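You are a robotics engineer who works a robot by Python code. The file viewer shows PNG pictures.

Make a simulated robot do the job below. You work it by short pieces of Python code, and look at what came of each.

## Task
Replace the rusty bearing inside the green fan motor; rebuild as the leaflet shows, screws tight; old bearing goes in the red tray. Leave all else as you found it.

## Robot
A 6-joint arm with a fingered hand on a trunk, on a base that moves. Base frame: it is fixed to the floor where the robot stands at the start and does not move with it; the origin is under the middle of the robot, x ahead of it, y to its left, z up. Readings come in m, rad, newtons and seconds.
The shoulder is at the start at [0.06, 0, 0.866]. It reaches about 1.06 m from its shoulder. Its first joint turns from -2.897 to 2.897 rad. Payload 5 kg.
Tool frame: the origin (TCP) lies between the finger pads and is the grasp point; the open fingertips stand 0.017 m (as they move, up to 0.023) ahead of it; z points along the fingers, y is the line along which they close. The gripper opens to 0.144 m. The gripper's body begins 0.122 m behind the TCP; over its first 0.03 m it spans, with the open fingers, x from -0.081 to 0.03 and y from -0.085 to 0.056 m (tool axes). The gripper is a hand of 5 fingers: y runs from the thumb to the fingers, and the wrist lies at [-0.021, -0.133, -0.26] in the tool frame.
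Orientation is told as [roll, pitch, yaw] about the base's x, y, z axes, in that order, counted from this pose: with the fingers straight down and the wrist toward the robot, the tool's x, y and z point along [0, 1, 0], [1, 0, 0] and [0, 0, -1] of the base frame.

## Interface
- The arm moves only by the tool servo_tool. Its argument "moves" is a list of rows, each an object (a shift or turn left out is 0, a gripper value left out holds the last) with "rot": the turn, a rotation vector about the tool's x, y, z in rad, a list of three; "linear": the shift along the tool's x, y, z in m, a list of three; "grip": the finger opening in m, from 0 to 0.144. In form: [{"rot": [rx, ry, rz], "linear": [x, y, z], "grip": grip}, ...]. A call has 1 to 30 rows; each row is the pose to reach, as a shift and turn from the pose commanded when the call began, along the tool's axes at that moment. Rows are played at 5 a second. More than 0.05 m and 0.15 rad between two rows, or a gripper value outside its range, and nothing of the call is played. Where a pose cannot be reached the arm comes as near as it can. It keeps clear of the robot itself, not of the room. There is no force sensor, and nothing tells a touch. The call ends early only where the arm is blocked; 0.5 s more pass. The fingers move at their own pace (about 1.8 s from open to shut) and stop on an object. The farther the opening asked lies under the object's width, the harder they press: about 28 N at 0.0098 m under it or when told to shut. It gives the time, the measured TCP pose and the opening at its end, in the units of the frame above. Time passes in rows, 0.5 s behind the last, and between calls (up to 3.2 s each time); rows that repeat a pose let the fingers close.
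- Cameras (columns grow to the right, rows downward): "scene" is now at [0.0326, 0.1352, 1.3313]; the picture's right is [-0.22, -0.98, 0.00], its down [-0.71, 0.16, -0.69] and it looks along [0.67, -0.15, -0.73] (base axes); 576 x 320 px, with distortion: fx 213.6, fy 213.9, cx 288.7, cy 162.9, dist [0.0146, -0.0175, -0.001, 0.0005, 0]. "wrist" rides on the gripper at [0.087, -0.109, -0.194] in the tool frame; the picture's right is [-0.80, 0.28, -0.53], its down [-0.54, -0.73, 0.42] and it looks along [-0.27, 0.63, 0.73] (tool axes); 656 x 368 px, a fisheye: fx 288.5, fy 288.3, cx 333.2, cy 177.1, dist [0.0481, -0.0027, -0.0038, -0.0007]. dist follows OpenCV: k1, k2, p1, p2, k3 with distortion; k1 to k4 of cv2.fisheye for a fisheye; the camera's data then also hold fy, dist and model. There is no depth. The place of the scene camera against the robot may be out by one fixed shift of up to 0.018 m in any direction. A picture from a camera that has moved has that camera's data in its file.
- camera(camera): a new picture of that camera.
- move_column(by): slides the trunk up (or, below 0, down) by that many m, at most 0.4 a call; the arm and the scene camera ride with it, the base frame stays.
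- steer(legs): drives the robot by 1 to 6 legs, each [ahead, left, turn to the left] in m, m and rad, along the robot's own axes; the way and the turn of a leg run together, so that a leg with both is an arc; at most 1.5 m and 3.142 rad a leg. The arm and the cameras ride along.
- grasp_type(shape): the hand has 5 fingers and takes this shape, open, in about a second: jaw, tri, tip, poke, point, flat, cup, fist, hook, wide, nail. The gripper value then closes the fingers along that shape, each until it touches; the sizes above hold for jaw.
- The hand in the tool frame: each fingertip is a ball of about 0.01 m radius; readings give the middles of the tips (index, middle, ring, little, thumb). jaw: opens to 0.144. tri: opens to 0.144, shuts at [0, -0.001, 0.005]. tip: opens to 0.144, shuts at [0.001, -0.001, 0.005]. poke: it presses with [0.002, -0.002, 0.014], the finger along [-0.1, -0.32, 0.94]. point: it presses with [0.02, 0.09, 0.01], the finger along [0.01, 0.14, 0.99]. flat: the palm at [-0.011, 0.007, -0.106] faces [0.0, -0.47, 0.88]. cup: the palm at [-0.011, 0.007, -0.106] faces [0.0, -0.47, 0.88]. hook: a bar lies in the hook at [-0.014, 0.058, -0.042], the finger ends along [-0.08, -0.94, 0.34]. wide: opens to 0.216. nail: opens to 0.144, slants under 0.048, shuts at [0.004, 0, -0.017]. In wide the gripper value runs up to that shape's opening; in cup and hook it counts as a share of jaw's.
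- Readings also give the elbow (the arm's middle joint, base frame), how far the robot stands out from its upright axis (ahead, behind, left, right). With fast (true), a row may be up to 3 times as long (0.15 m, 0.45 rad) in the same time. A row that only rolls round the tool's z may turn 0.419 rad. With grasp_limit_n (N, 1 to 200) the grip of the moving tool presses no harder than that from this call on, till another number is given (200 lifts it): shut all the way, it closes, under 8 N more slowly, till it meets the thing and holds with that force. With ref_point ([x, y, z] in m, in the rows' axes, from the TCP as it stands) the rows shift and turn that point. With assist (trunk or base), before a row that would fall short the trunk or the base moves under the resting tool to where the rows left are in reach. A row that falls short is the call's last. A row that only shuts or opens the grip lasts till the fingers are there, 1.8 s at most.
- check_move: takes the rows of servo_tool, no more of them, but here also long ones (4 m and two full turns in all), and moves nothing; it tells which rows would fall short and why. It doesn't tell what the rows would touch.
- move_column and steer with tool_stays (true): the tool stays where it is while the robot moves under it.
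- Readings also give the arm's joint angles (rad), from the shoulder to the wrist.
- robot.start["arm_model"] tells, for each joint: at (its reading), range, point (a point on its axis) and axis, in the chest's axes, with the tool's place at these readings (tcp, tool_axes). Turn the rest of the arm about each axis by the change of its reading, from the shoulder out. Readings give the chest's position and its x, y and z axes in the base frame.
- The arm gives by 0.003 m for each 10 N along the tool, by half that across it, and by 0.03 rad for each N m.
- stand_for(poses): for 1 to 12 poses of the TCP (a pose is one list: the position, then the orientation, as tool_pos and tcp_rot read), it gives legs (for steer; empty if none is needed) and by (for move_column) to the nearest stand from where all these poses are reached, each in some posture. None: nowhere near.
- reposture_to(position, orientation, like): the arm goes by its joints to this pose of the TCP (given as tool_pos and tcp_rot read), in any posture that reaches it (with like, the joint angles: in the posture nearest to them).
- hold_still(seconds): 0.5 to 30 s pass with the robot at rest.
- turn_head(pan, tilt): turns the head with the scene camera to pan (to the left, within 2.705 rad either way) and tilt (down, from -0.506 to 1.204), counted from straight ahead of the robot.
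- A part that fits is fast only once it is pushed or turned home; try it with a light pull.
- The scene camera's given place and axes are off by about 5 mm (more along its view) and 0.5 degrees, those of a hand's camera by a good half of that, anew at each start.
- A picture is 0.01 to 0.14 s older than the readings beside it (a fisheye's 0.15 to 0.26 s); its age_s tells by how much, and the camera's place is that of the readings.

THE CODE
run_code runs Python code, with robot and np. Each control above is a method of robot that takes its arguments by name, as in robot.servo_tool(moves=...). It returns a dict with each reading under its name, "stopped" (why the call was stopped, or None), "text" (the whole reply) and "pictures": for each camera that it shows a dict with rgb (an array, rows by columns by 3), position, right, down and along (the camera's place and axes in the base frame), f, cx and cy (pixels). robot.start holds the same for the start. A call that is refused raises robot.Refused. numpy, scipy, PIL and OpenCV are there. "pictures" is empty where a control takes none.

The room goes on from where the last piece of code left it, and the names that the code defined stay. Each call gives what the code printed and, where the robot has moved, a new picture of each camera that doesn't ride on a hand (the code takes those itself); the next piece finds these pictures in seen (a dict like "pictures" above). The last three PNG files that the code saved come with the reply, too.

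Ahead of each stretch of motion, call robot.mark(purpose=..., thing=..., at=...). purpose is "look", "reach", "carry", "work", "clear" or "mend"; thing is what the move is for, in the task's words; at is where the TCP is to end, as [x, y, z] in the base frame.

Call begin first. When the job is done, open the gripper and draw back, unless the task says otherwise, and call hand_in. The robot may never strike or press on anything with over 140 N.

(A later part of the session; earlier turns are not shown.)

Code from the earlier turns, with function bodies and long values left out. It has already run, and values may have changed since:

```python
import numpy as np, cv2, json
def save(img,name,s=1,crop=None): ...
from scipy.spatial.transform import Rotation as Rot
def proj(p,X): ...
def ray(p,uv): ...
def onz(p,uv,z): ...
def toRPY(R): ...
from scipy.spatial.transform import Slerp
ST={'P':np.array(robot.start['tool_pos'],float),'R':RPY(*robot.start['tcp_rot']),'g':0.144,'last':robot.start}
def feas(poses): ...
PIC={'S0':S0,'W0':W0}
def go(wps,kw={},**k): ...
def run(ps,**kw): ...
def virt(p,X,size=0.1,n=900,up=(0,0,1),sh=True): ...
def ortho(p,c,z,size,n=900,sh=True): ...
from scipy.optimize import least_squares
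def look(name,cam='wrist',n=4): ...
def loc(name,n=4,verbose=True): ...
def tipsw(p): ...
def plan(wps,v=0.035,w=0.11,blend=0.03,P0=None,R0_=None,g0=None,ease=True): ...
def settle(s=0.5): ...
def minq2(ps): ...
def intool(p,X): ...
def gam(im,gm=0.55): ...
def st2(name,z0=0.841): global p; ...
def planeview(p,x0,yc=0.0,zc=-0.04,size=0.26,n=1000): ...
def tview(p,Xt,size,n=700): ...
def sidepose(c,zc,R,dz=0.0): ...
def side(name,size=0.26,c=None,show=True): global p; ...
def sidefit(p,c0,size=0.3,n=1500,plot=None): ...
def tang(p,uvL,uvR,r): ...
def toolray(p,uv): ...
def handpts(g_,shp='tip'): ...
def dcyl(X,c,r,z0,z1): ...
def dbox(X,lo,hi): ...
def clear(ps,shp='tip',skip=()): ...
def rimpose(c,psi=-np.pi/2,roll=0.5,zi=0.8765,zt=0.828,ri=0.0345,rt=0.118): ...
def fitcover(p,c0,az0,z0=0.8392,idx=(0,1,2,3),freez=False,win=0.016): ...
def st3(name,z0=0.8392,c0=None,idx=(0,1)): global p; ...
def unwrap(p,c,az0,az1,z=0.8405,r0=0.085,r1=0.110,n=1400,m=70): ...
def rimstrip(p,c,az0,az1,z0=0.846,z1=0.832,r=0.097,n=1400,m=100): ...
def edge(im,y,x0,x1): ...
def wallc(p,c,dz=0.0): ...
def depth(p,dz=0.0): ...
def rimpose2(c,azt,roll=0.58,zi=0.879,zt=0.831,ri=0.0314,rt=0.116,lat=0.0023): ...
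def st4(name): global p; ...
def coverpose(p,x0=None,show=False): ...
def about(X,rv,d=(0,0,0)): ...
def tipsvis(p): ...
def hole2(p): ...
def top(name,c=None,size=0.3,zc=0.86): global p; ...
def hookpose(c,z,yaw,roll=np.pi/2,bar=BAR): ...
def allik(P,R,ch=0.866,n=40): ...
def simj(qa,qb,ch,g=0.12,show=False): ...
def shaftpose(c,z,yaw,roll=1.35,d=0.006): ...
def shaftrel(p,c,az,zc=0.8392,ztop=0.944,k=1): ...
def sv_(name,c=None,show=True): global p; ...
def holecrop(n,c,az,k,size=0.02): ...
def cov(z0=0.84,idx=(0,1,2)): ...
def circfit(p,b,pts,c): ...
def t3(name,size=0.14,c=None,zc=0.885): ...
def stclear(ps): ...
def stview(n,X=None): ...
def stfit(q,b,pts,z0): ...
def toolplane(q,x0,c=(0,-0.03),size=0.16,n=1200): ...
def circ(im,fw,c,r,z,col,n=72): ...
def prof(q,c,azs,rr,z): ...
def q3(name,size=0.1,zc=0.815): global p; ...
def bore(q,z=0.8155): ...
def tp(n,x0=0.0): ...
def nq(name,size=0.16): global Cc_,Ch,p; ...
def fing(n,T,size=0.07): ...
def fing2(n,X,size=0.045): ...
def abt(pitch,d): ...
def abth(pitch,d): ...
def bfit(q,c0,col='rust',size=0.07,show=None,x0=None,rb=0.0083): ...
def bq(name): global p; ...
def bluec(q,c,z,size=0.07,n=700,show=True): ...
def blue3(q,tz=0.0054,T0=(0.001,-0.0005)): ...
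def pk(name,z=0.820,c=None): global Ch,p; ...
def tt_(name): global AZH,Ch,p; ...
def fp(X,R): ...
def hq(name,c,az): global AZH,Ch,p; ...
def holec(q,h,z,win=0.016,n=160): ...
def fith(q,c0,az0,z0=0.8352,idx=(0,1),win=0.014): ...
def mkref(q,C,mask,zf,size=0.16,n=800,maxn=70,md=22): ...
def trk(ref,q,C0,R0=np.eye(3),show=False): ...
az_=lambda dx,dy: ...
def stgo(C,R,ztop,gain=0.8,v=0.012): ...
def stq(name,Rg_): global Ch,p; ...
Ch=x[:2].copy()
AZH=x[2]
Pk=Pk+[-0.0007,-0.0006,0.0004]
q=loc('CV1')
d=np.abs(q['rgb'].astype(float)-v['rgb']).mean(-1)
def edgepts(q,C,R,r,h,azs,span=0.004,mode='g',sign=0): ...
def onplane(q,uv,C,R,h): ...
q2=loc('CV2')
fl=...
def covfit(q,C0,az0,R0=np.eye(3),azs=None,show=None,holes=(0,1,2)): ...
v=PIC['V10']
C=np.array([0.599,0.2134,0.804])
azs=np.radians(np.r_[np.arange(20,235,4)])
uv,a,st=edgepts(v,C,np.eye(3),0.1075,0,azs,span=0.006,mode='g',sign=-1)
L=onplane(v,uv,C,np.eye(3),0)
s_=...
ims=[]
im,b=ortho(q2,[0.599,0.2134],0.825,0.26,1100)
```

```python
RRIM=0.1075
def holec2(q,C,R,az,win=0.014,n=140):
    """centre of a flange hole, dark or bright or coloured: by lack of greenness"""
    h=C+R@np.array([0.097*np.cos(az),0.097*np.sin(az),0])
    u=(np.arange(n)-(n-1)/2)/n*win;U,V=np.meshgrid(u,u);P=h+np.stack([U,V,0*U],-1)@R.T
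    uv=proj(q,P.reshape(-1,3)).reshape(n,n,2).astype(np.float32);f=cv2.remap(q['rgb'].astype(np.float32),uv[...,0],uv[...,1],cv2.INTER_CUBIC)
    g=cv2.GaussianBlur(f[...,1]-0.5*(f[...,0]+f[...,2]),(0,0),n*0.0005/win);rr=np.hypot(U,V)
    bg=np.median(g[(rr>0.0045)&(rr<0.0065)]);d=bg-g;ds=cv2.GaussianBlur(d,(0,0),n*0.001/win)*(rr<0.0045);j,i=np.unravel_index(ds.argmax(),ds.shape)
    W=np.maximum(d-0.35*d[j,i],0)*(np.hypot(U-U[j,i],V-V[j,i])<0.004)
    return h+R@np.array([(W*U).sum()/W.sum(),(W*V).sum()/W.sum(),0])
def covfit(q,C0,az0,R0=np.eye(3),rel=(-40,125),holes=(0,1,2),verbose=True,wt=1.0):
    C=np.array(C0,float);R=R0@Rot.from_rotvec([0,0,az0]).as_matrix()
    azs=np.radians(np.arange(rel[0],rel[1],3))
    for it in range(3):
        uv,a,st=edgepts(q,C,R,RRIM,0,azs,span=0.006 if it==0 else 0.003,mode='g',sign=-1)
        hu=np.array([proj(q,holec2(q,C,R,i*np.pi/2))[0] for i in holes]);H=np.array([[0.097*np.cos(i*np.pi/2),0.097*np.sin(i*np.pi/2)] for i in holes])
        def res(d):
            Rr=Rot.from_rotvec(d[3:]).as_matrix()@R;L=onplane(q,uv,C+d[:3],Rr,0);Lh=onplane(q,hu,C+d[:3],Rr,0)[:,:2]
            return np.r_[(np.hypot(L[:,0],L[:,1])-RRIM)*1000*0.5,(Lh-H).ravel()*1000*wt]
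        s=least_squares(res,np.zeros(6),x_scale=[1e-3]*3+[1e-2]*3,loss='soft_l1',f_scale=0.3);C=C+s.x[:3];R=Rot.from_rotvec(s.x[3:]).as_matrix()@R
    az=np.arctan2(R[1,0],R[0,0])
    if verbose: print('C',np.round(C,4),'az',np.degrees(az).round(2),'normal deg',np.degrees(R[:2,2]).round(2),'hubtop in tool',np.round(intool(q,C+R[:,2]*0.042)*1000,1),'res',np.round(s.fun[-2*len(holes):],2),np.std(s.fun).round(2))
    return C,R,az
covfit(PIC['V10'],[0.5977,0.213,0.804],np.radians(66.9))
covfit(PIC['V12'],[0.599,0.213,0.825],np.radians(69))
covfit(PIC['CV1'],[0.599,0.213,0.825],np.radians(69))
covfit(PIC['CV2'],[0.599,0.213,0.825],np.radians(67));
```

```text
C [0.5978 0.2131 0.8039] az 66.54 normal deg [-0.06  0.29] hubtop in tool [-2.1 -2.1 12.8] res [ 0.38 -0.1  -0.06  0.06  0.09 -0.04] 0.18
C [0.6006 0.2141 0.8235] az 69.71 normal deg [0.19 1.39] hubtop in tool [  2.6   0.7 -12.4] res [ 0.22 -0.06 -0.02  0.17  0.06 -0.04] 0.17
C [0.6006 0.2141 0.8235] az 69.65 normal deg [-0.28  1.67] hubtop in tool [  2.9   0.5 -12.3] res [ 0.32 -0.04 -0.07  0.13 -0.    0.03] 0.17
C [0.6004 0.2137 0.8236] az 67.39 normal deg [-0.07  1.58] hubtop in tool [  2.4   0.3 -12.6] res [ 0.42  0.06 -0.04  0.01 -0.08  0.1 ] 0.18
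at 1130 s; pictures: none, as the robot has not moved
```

```python
r=settle(4);q3=loc('CV3');print(np.round([intool(q3,t) for t in tipsw(q3)],4)[[0,4]],r['opening'] if 'opening' in r else '')
Cc,Rc,azc=covfit(q3,[0.6004,0.2137,0.8236],np.radians(66))
ims=[]
for n in ['CV1','CV2','CV3']:
    p=PIC[n];X=p['pose'][0]+p['pose'][1]@np.array([0,0,-0.012]);im,b,fw=virt(p,X,0.11,600,up=(1,0,0));im=gam(im,0.7).copy()
    for t in tipsw(p)[[0,4]]:
        u=fw(t)[0];cv2.circle(im,(int(u[0]),int(u[1])),3,(255,0,0),-1)
    ims.append(im)
save(np.hstack(ims),'a.png')
```

```text
CV3 2 pose [0.5998 0.2135 0.8533] [0.1304 0.0021 0.2486] vs cmd [ 0.8  0.  -0.7] [-0.2  2.2 -1.4]
[[ 0.0022  0.0314 -0.011 ]
 [ 0.0025 -0.0333 -0.012 ]] 
C [0.6    0.2131 0.8239] az 67.42 normal deg [-0.    1.36] hubtop in tool [  2.2   0.3 -12.5] res [ 0.31  0.04 -0.01  0.04 -0.04  0.05] 0.18
at 1134 s; pictures: scene, a.png
```

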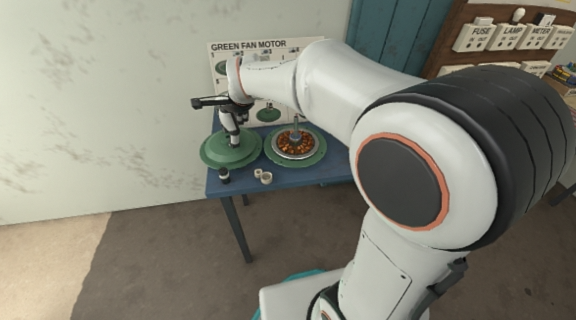

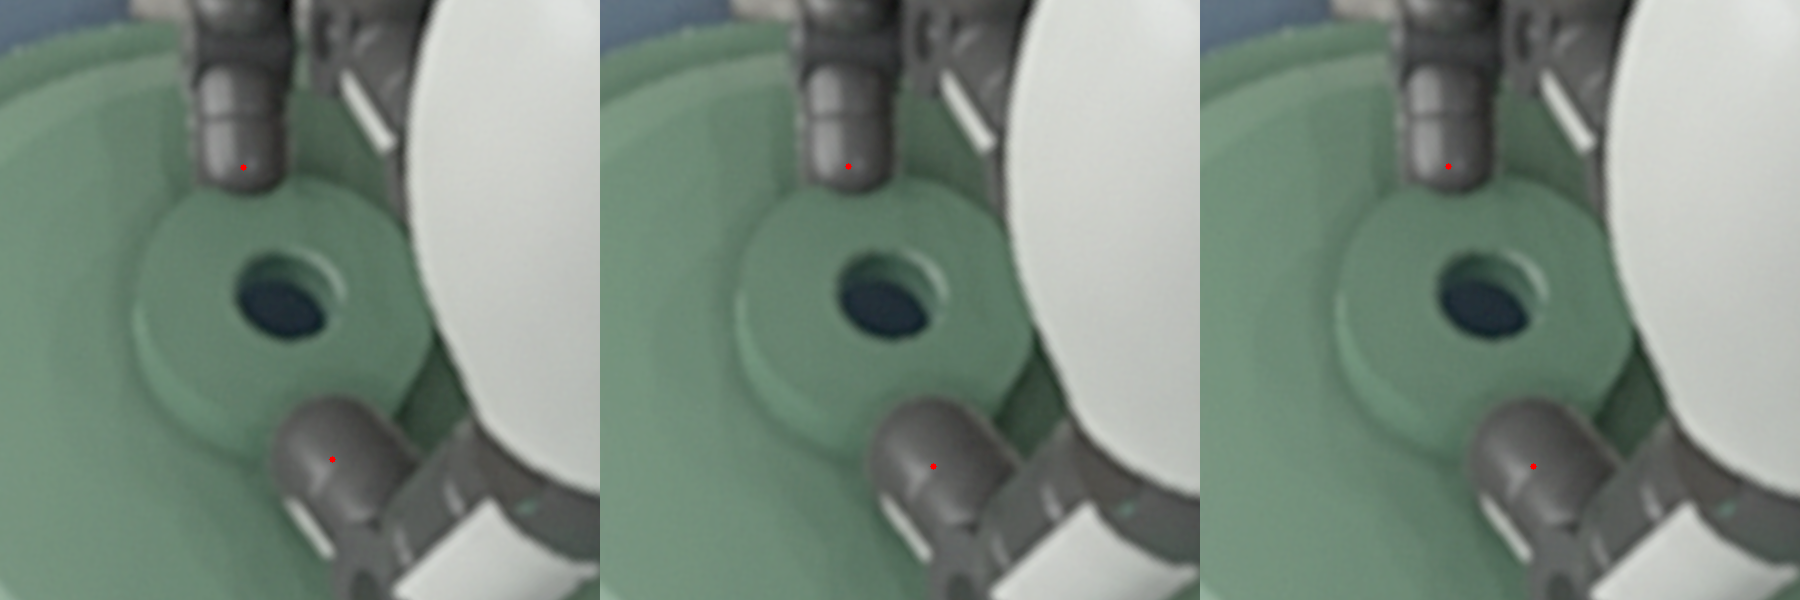

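```python
def covcmd(q,C,R,Ct,azt,level=True):
    """command pose that takes the cover (measured C,R in picture q) to centre Ct, azimuth azt"""
    Pc,Rcm=q['cmd'];az=np.arctan2(R[1,0],R[0,0])
    dR=Rot.from_rotvec([0,0,azt]).as_matrix()@R.T if level else Rot.from_rotvec([0,0,azt-az]).as_matrix()
    return np.array(Ct)+dR@(Pc-C),dR@Rcm
Ch=np.array(Ch[:2],float);print(Ch,AZH)
Pt,Rt_=covcmd(q3,Cc,Rc,[Ch[0],Ch[1],0.973],AZH);print(Pt,toRPY(Rt_))
P0=ST['P'].copy();d=Pt-P0
Rm=Slerp([0,1],Rot.from_matrix([ST['R'],Rt_]))
wps=[(P0+[0,0,0.05],ST['R'],None,0.016),(np.r_[P0[:2]+0.28*d[:2],Pt[2]+0.002],Rm(0.35).as_matrix(),None,0.022),(Pt,Rt_,None,0.02)]
ps=plan(wps,w=0.05,blend=0.045)
for p,R_,g in ps: print(np.round(p,3),'rim-shaft',round(np.linalg.norm(p[:2]-Ch)-0.1075,3),'under',round(p[2]-0.034,3))
print(feas(ps),minq2(ps))
```

```text
[ 0.5537 -0.0006] 0.869288283369252
[ 0.5526 -0.0007  1.003 ] [ 0.1531 -0.0058 -0.0575]
[0.599 0.213 0.863] rim-shaft 0.111 under 0.829
[0.599 0.213 0.879] rim-shaft 0.111 under 0.845
[0.599 0.212 0.896] rim-shaft 0.11 under 0.862
[0.598 0.207 0.912] rim-shaft 0.105 under 0.878
[0.596 0.199 0.928] rim-shaft 0.097 under 0.894
[0.594 0.188 0.946] rim-shaft 0.086 under 0.912
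[0.591 0.178 0.964] rim-shaft 0.075 under 0.93
[0.589 0.166 0.98 ] rim-shaft 0.063 under 0.946
[0.586 0.153 0.992] rim-shaft 0.05 under 0.958
[0.583 0.138 1.   ] rim-shaft 0.034 under 0.966
[0.579 0.121 1.004] rim-shaft 0.016 under 0.97
[0.575 0.102 1.004] rim-shaft -0.003 under 0.97
[0.571 0.083 1.004] rim-shaft -0.022 under 0.97
[0.567 0.064 1.004] rim-shaft -0.041 under 0.97
[0.563 0.046 1.004] rim-shaft -0.061 under 0.97
[0.559 0.027 1.003] rim-shaft -0.08 under 0.969
[0.554 0.008 1.003] rim-shaft -0.099 under 0.969
[0.553 0.    1.003] rim-shaft -0.106 under 0.969
[ 0.553 -0.001  1.003] rim-shaft -0.106 under 0.969
(np.float64(1.4270372840291362e-06), np.float64(0.07468863602013774), np.float64(0.050043464514841984), array([ 0.1536, -0.2563,  0.    ,  1.8272, -0.0735,  1.1   , -0.4167])) -0.2548950581284139
at 1134 s; pictures: none, as the robot has not moved
```

```python
robot.mark(purpose='carry',thing='top cover',at=[float(Pt[0]),float(Pt[1]),0.869])
r=run(ps);q=loc('CV4');print(np.round([intool(q,t) for t in tipsw(q)],4)[[0,4]])
Cc,Rc,azc=covfit(q,[Ch[0],Ch[1],0.973],AZH)
save(gam(q['rgb'],0.7),'a.png',2)
s=look('CV4s','scene');im,b,fw=virt(s,[Ch[0],Ch[1],0.93],0.35,900);save(gam(im,0.7),'b.png')
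```

```text
t 1137.6 pos [0.5508, 0.0003, 1.0023] rot [0.15, -0.002, -0.06] w 0.0528 | err mm [-1.8  1.  -0.7] mrad [-3.  4. -3.] stopped None
CV4 29 pose [0.5518 0.0004 1.0013] [ 0.1557 -0.0071 -0.0539] vs cmd [-0.8  1.  -1.8] [ 2.6 -1.4  3.6]
[[ 0.002   0.0322 -0.0105]
 [ 0.0009 -0.0326 -0.0131]]
C [ 0.55   -0.0016  0.9735] az 52.09 normal deg [ 0.21 -0.95] hubtop in tool [ -0.5  -1.5 -14.4] res [ 0.55 -0.07  0.34 -5.62  1.84 -0.78] 0.97
at 1138 s; pictures: scene, a.png, b.png
```

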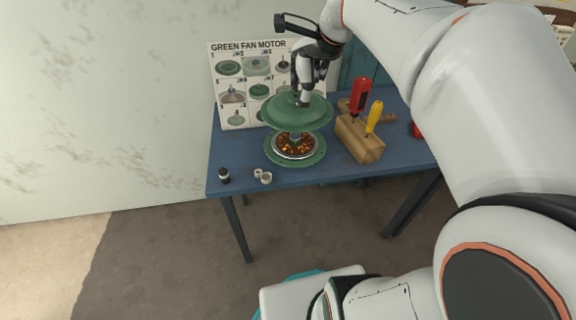

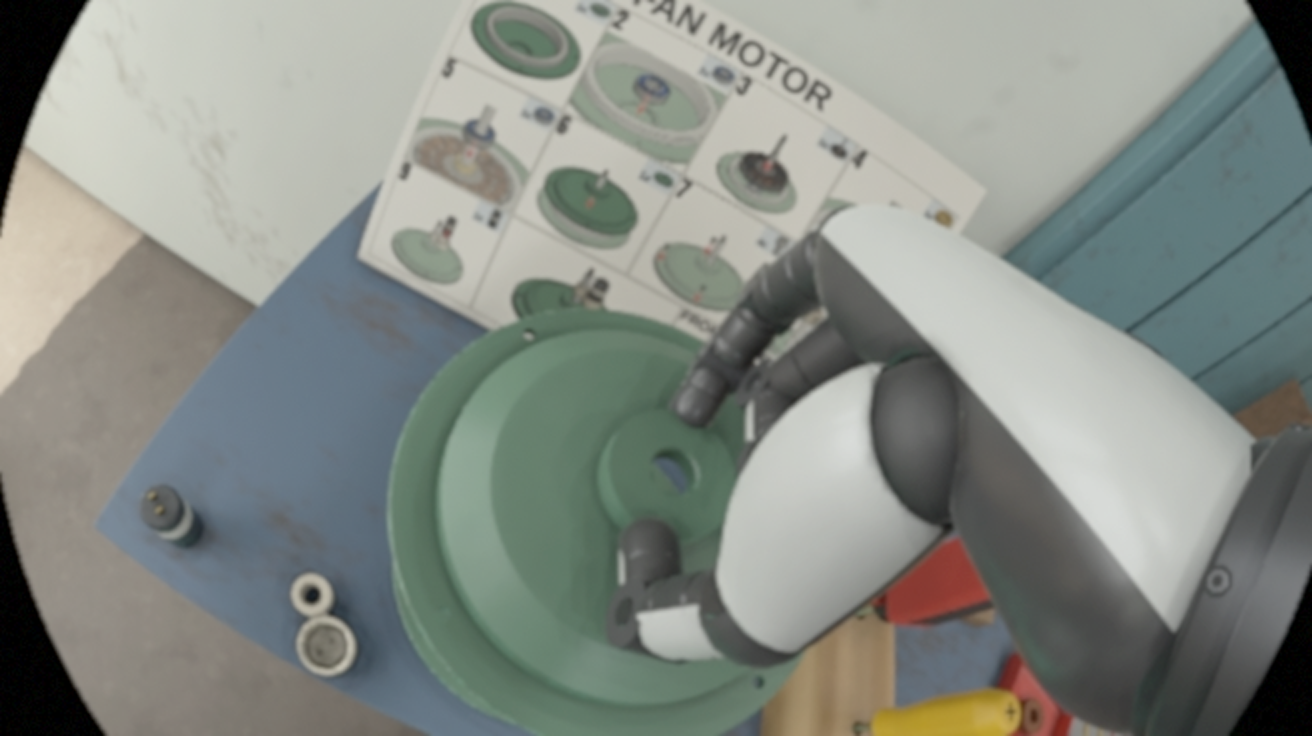

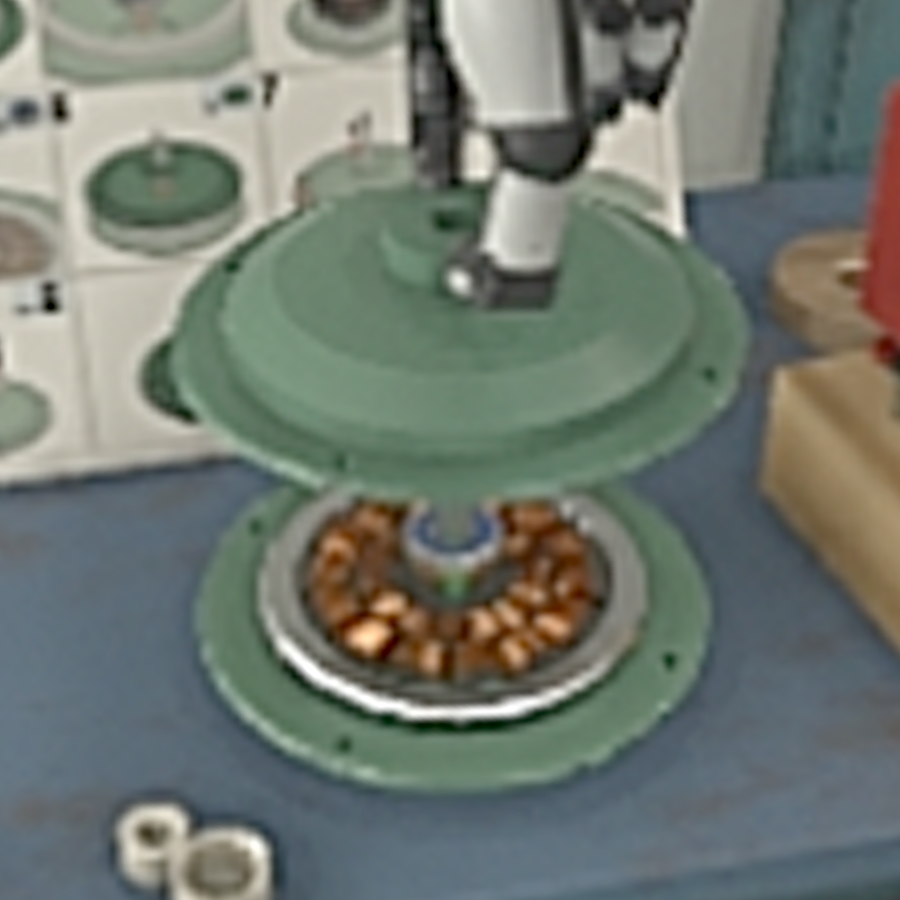

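```python
def hubshift(q,ref):
    """shift of the bore's top edge in tool frame, by matching with the reference picture"""
    def patch(p,h):
        u=np.arange(-h,h+1)*0.0002;U,V=np.meshgrid(u,u);P=p['pose'][0]+(np.array([0.0023,0.0003,-0.0125])+np.stack([U,V,0*U],-1))@p['pose'][1].T
        uv=proj(p,P.reshape(-1,3)).reshape(*U.shape,2).astype(np.float32);return cv2.remap(p['rgb'],uv[...,0],uv[...,1],cv2.INTER_CUBIC)
    return patch(ref,170),patch(q,170)
a,b=hubshift(q,PIC['CV3']);save(gam(np.hstack([a,b]),0.6),'a.png',2)
def covfit2(q,az0,rng,holes,hub=np.array([0.0023,0.0003,-0.0125]),wp=3.0,R0=np.eye(3),verbose=True,mode='g'):
    R=R0@Rot.from_rotvec([0,0,az0]).as_matrix();Hb=q['pose'][0]+q['pose'][1]@hub;C=Hb-0.042*R[:,2]
    azs=np.radians(np.concatenate([np.arange(a,b,3) for a,b in rng]))
    for it in range(3):
        uv,a,st=edgepts(q,C,R,RRIM,0,azs,span=0.005 if it==0 else 0.003,mode=mode,sign=-1)
        hu=np.array([proj(q,holec2(q,C,R,i*np.pi/2))[0] for i in holes]);H=np.array([[0.097*np.cos(i*np.pi/2),0.097*np.sin(i*np.pi/2)] for i in holes])
        def res(d):
            Rr=Rot.from_rotvec(d[3:]).as_matrix()@R;L=onplane(q,uv,C+d[:3],Rr,0);Lh=onplane(q,hu,C+d[:3],Rr,0)[:,:2]
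            return np.r_[(C+d[:3]+0.042*Rr[:,2]-Hb)*1000*wp*0.3,(np.hypot(L[:,0],L[:,1])-RRIM)*1000*0.5,(Lh-H).ravel()*1000]
        s=least_squares(res,np.zeros(6),x_scale=[1e-3]*3+[1e-2]*3,loss='soft_l1',f_scale=0.3);C=C+s.x[:3];R=Rot.from_rotvec(s.x[3:]).as_matrix()@R
    az=np.arctan2(R[1,0],R[0,0])
    if verbose: print('C',np.round(C,4),'az',np.degrees(az).round(2),'normal deg',np.degrees(R[:2,2]).round(2),'hubtop',np.round(C+R[:,2]*0.042,4),'in tool',np.round(intool(q,C+R[:,2]*0.042)*1000,1),'res',np.round(s.fun[-2*len(holes):],2),np.std(s.fun).round(2))
    return C,R,az
Cc,Rc,azc=covfit2(q,AZH,[(18,66),(172,186)],(0,2))
im,b=ortho(q,Ch,0.973,0.26,1100);im=gam(im,0.7).copy()
fw=lambda X:np.c_[(Ch[1]-X[:,1]),(Ch[0]-X[:,0])]/0.26*1100+549.5
t=np.linspace(0,2*np.pi,90)
X=Cc+np.c_[RRIM*np.cos(t),RRIM*np.sin(t),0*t]@Rc.T
for u in fw(np.array([onz(q,u_,0.973)[0] for u_ in proj(q,X)])): cv2.circle(im,(int(u[0]),int(u[1])),2,(255,0,0),-1)
save(im,'b.png')
```

```text
C [ 0.5525 -0.0006  0.972 ] az 51.57 normal deg [-0.67  1.54] hubtop [0.552  0.0006 1.0139] in tool [  2.2   0.2 -12.5] res [ 0.1   0.13 -0.19  0.13] 0.15
at 1138 s; pictures: a.png, b.png
```

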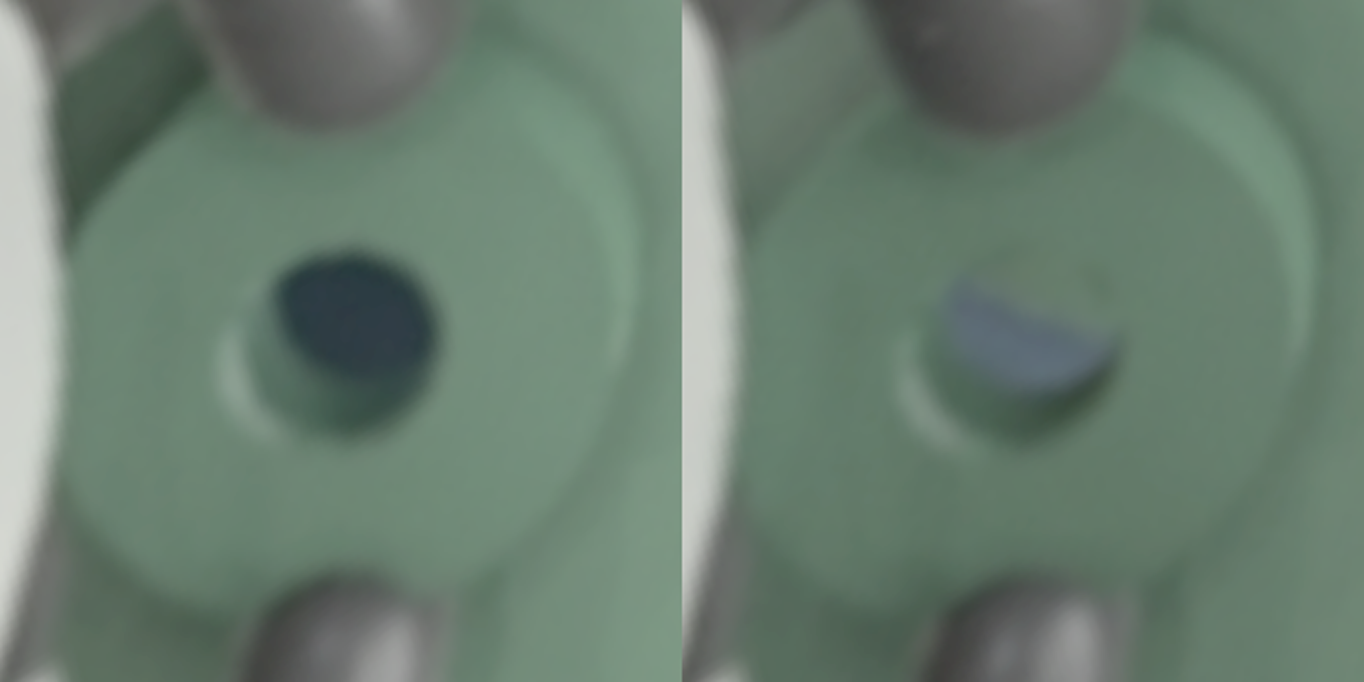

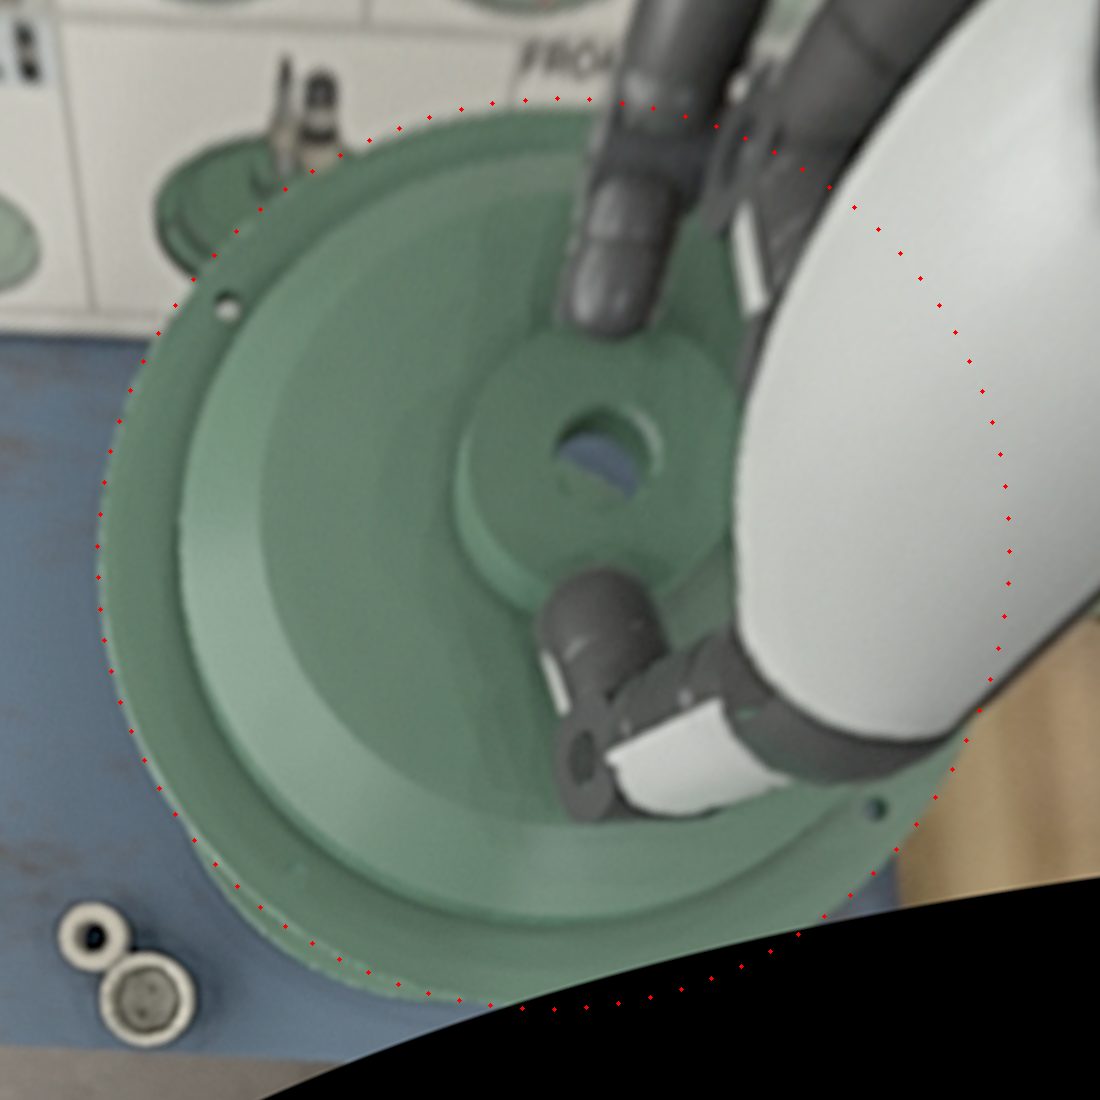

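```python
def hubcmd(q,C,R,Ht,azt):
    Pc,Rcm=q['cmd'];az=np.arctan2(R[1,0],R[0,0]);Hb=C+0.042*R[:,2]
    dR=Rot.from_rotvec([0,0,azt-az]).as_matrix()
    return np.array(Ht)+dR@(Pc-Hb),dR@Rcm
P1,R1=hubcmd(q,Cc,Rc,[Ch[0],Ch[1],0.959],AZH);print(P1,toRPY(R1))
r=go([(P1+[0,0,0.025],R1,None,0.014),(P1,R1,None,0.01)],blend=0.01)
q=loc('CV5');print(np.round([intool(q,t) for t in tipsw(q)],4)[[0,4]])
Cc,Rc,azc=covfit2(q,AZH,[(18,66),(172,186)],(0,2))
im,b,fw=virt(q,Cc+[0,0,0.042],0.07,700,up=(1,0,0));save(gam(im,0.7),'a.png')
im,b=ortho(q,Ch,Cc[2],0.26,1000);save(gam(im,0.7),'b.png')
```

```text
[ 0.5543 -0.0019  0.9481] [ 0.1531 -0.0058 -0.0882]
t 1139.3 pos [0.553, -0.0009, 0.9472] rot [0.147, 0.001, -0.084] w 0.0523 | err mm [-1.3  1.  -0.9] mrad [-5.  7.  4.] stopped None
CV5 35 pose [ 0.5541 -0.0023  0.9477] [ 0.1489 -0.0002 -0.0848] vs cmd [-0.2 -0.4 -0.4] [-3.7  6.   3.4]
[[ 0.0016  0.0315 -0.0111]
 [ 0.0017 -0.033  -0.0139]]
C [ 0.5538 -0.0032  0.9191] az 49.41 normal deg [0.81 1.61] hubtop [ 0.5544 -0.002   0.9611] in tool [  2.3   0.3 -13.3] res [ 0.28  0.03 -0.25  0.03] 0.18
at 1139 s; pictures: scene, a.png, b.png
```

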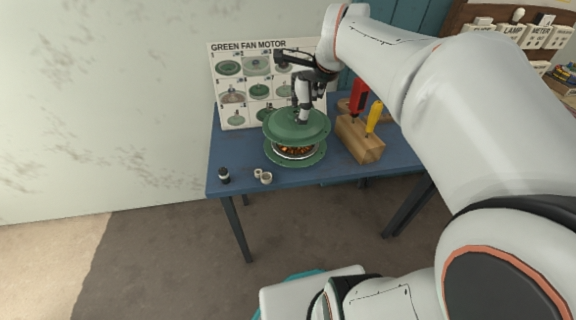

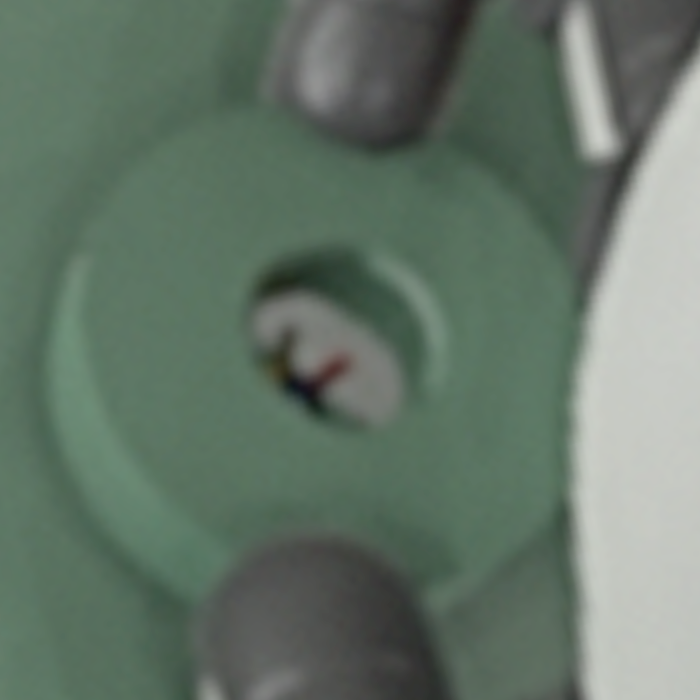

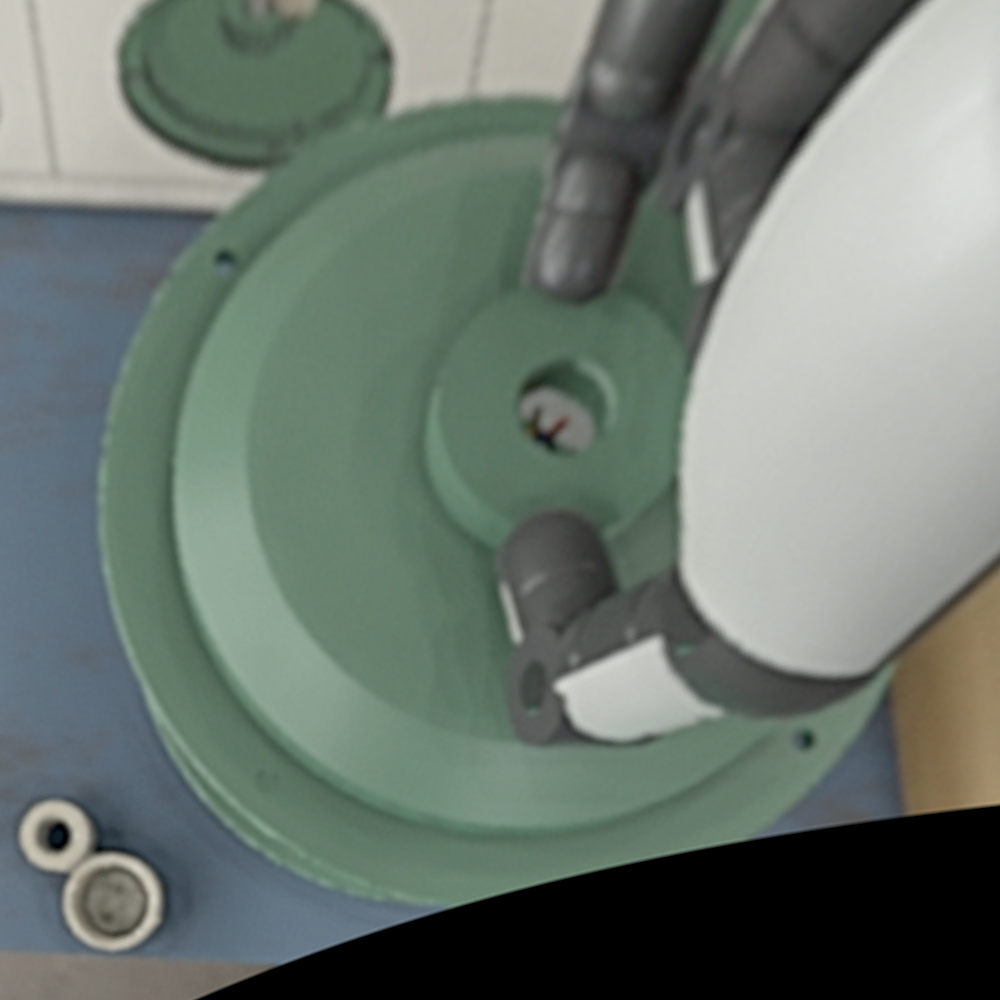

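```python
im,b,fw=virt(q,Cc+[0,0,0.042],0.04,800,up=(1,0,0));im=gam(im,0.6).copy()
Hb=Cc+0.042*Rc[:,2]
circ(im,fw,Hb,0.0095,Hb[2],(255,0,0),36);circ(im,fw,Ch,0.0075,0.944,(0,0,255),36);circ(im,fw,Ch,0.0003,0.944,(0,0,255),6);circ(im,fw,Hb,0.0095,Hb[2]-0.011,(255,255,0),36)
save(im,'a.png')
p=PIC['S60'];print(p['cmd'][0]);im,b,fw=virt(p,[Ch[0],Ch[1],0.944],0.04,800,up=(1,0,0));im=gam(im,0.6).copy();circ(im,fw,Ch,0.0075,0.944,(0,0,255),36);circ(im,fw,Ch,0.0003,0.944,(0,0,255),6);save(im,'b.png')
```

```text
[ 0.5506 -0.0009  0.9867]
at 1139 s; pictures: a.png, b.png
```

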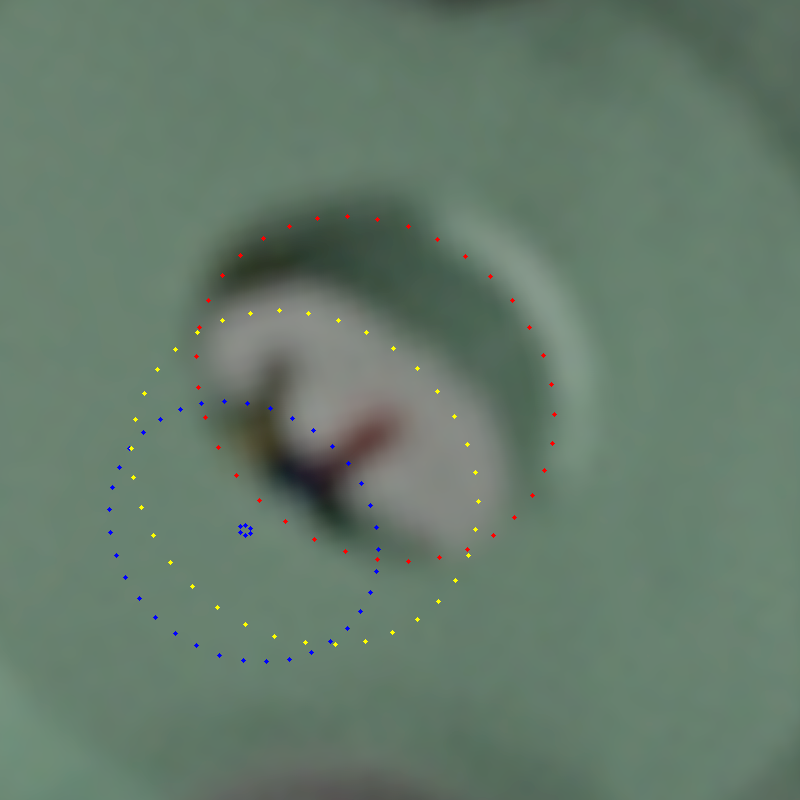

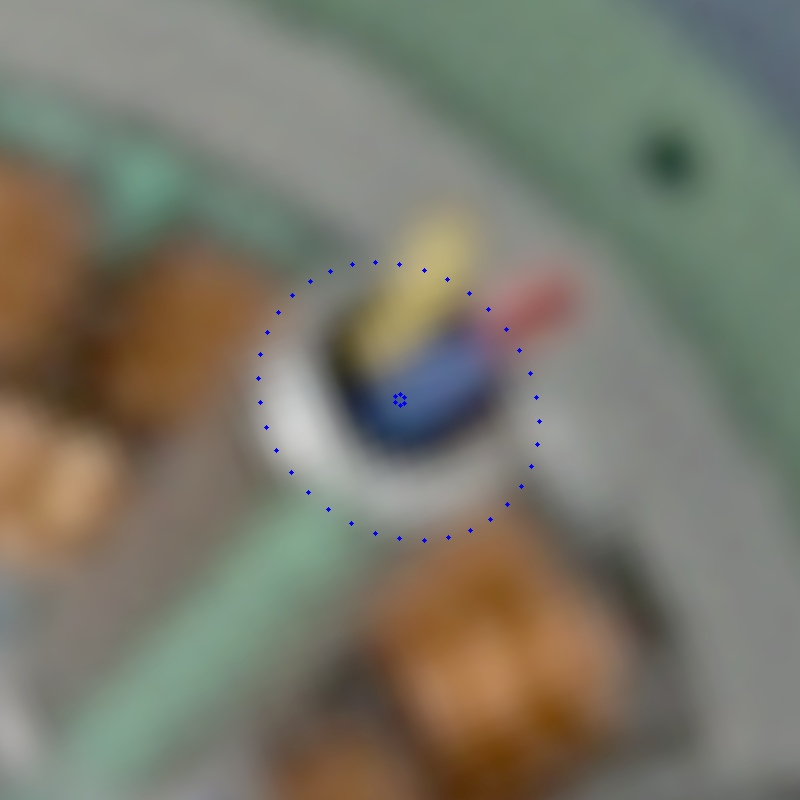

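```python
P1,R1=hubcmd(q,Cc,Rc,[Ch[0],Ch[1],0.901],AZH);print(P1,toRPY(R1))
r=go([(np.r_[P1[:2],ST['P'][2]-0.003],R1,None,0.003),(np.r_[P1[:2],ST['P'][2]-0.02],R1,None,0.007),(P1,R1,None,0.01)],blend=0.002)
q=loc('CV6');print(np.round([intool(q,t) for t in tipsw(q)],4)[[0,4]])
Cc,Rc,azc=covfit2(q,AZH,[(-20,40),(172,186)],(0,2))
im,b,fw=virt(q,Cc+[0,0,0.042],0.1,700,up=(1,0,0));save(gam(im,0.7),'a.png')
im,b=ortho(q,Ch,Cc[2],0.26,1000);save(gam(im,0.7),'b.png')
```

```text
[ 0.5536 -0.0005  0.888 ] [ 0.1531 -0.0058 -0.0813]
t 1141.5 pos [0.5528, -0.0004, 0.8878] rot [0.149, 0.003, -0.084] w 0.0523 | err mm [-0.8  0.1 -0.2] mrad [-3.  9. -3.] stopped None
CV6 40 pose [ 0.5542 -0.001   0.8886] [ 0.1494  0.0011 -0.0845] vs cmd [ 0.6 -0.5  0.7] [-3.1  7.2 -3.2]
[[ 0.0016  0.0315 -0.0111]
 [ 0.0024 -0.0327 -0.0132]]
C [ 0.5539 -0.0017  0.8599] az 48.79 normal deg [0.88 1.45] hubtop [ 0.5546 -0.0007  0.9018] in tool [  2.3   0.3 -13. ] res [ 0.82  0.   -0.49  0.  ] 0.24
at 1141 s; pictures: scene, a.png, b.png
```

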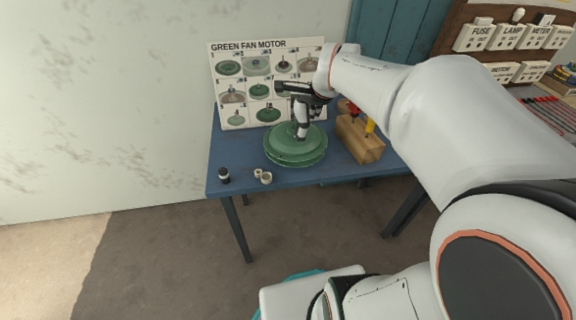

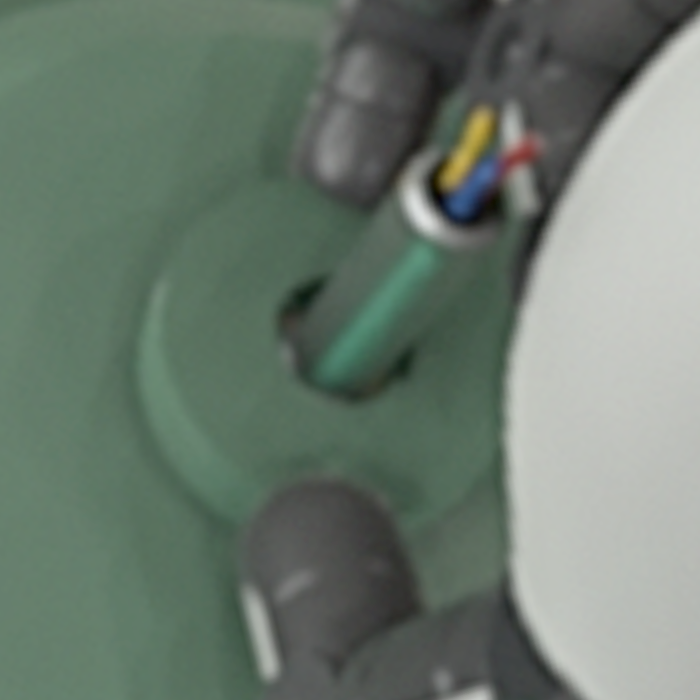

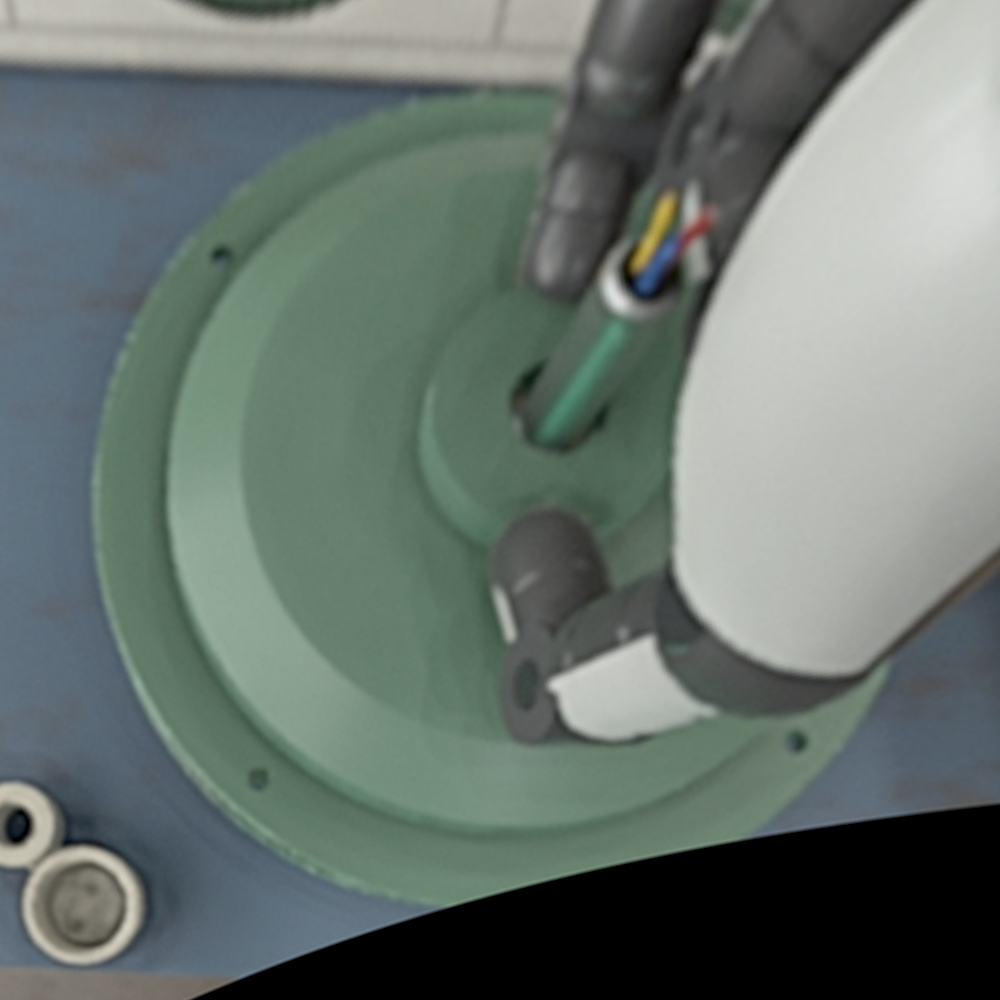

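```python
for n in ['S54','S55','S56','S57','S58','S59','S60']:
    p=PIC[n]
    try:
        print(n,np.round(p['cmd'][0],3),end=' ')
        C=np.array([Ch[0],Ch[1],0.8352]);R=Rot.from_rotvec([0,0,AZH]).as_matrix()
        hs=[]
        for i in range(4):
            h=C+R@np.array([0.097*np.cos(i*np.pi/2),0.097*np.sin(i*np.pi/2),0]);u=proj(p,h)[0]
            if not(5<u[0]<650 and 5<u[1]<363): hs.append(None);continue
            x=holec(p,h,0.8352,0.014);hs.append(np.round(((x-h)@Rot.from_rotvec([0,0,AZH+i*np.pi/2]).as_matrix())[:2]*1000,2))
        print(hs)
    except Exception as e: print(e)
im,b=ortho(PIC['S60'],Ch,0.8352,0.26,1000);save(gam(im,0.7),'a.png')
```

```text
S54 [ 0.766 -0.291  0.902] [None, None, None, None]
S55 [ 0.766 -0.291  0.93 ] [None, None, None, array([-0.  ,  0.03])]
S56 [0.55  0.    0.945] [array([ 0.67, -0.53]), array([ 0.1 , -0.19]), array([0.29, 0.24]), array([0.24, 7.16])]
S57 [0.55  0.    0.919] [array([ 0.64, -0.5 ]), array([-0.06, -0.08]), array([0.42, 0.5 ]), array([0.3 , 7.46])]
S58 [ 0.55  -0.001  0.905] [array([ 0.59, -0.48]), array([ 0.11, -0.33]), array([0.04, 0.27]), array([-2.48, -4.12])]
S59 [ 0.55  -0.001  0.892] [array([ 0.46, -0.71]), array([-0.11, -0.3 ]), array([0.19, 0.36]), array([ 0.36, -7.38])]
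S60 [ 0.551 -0.001  0.987] [array([0.4 , 0.04]), array([ 0.12, -0.15]), array([0.56, 0.12]), array([ 0.54, -0.14])]
at 1141 s; pictures: a.png
```

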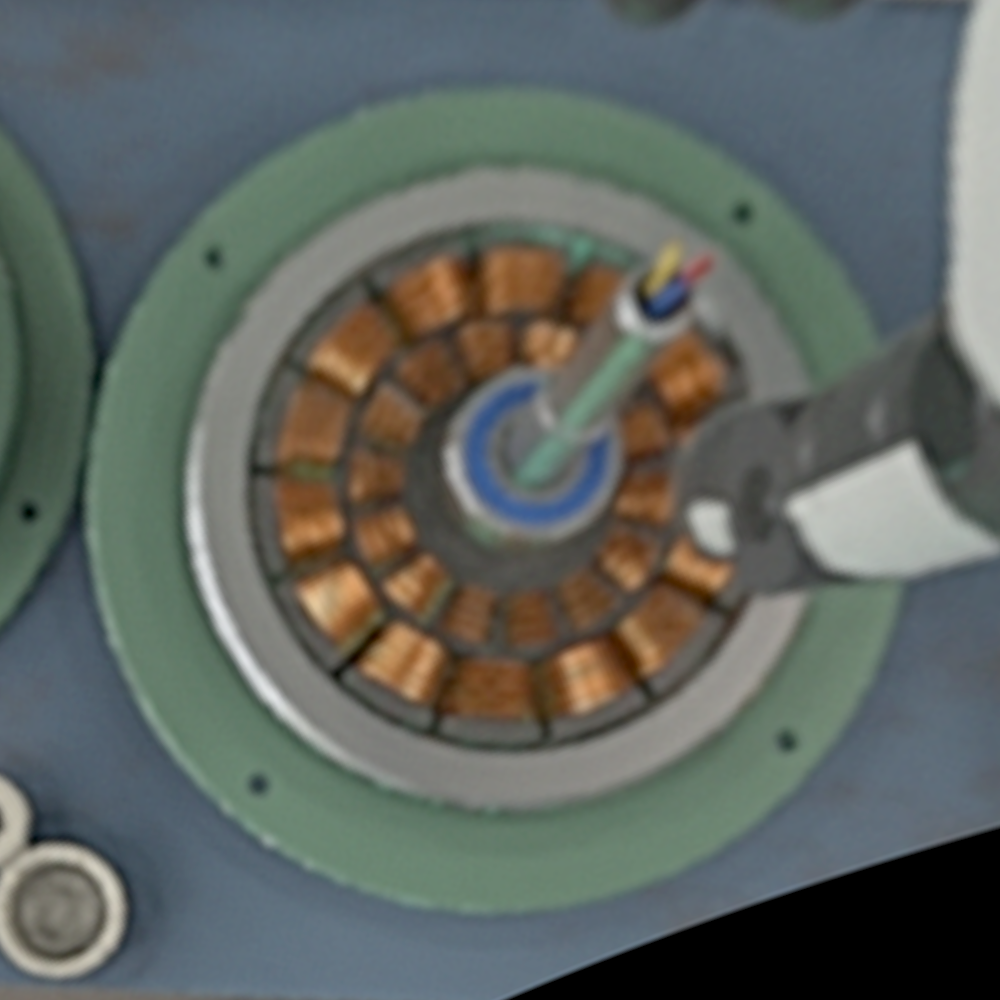

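```python
P1,R1=hubcmd(q,Cc,Rc,[Ch[0]+0.0002,Ch[1]+0.0003,0.8865],AZH);print(P1,toRPY(R1))
r=go([(np.r_[P1[:2],ST['P'][2]-0.002],R1,None,0.002),(P1,R1,None,0.004)],blend=0.001,w=0.012)
q=loc('CV7');print(np.round([intool(q,t) for t in tipsw(q)],4)[[0,4]])
Cc,Rc,azc=covfit2(q,AZH,[(-30,60),(172,186)],(0,1,2),wp=1)
im,b=ortho(q,Ch,Cc[2],0.26,1000);save(gam(im,0.7),'b.png')
def holeview(q,C,z,az,idx=(0,1,2,3),win=0.02,n=400):
    ims=[]
    for i in idx:
        h=np.array([C[0]+0.097*np.cos(az+i*np.pi/2),C[1]+0.097*np.sin(az+i*np.pi/2)]);im,b=ortho(q,h,z,win,n);im=gam(im,0.6).copy()
        cv2.drawMarker(im,(n//2,n//2),(255,0,0),cv2.MARKER_CROSS,12,1);ims.append(im)
    return np.hstack(ims)
save(holeview(q,Ch,Cc[2],AZH,(0,1,2)),'a.png')
```

```text
[ 0.5529 -0.0002  0.8726] [ 0.1531 -0.0058 -0.0636]
t 1143.1 pos [0.5522, -0.0005, 0.8713] rot [0.151, -0.005, -0.062] w 0.0523 | err mm [-0.7 -0.3 -1.3] mrad [-2.  1.  2.] stopped None
CV7 38 pose [ 0.5532 -0.0002  0.8722] [ 0.1526 -0.0059 -0.0621] vs cmd [ 0.3 -0.1 -0.5] [-0.5 -0.1  1.5]
[[ 0.0016  0.0315 -0.0111]
 [ 0.0024 -0.0327 -0.0132]]
C [ 0.5533 -0.001   0.8438] az 50.05 normal deg [0.63 1.27] hubtop [ 0.5538 -0.0001  0.8857] in tool [  2.2   0.6 -13.4] res [ 0.57 -0.15 -0.04  0.2  -0.31 -0.11] 0.17
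at 1143 s; pictures: scene, b.png, a.png
```

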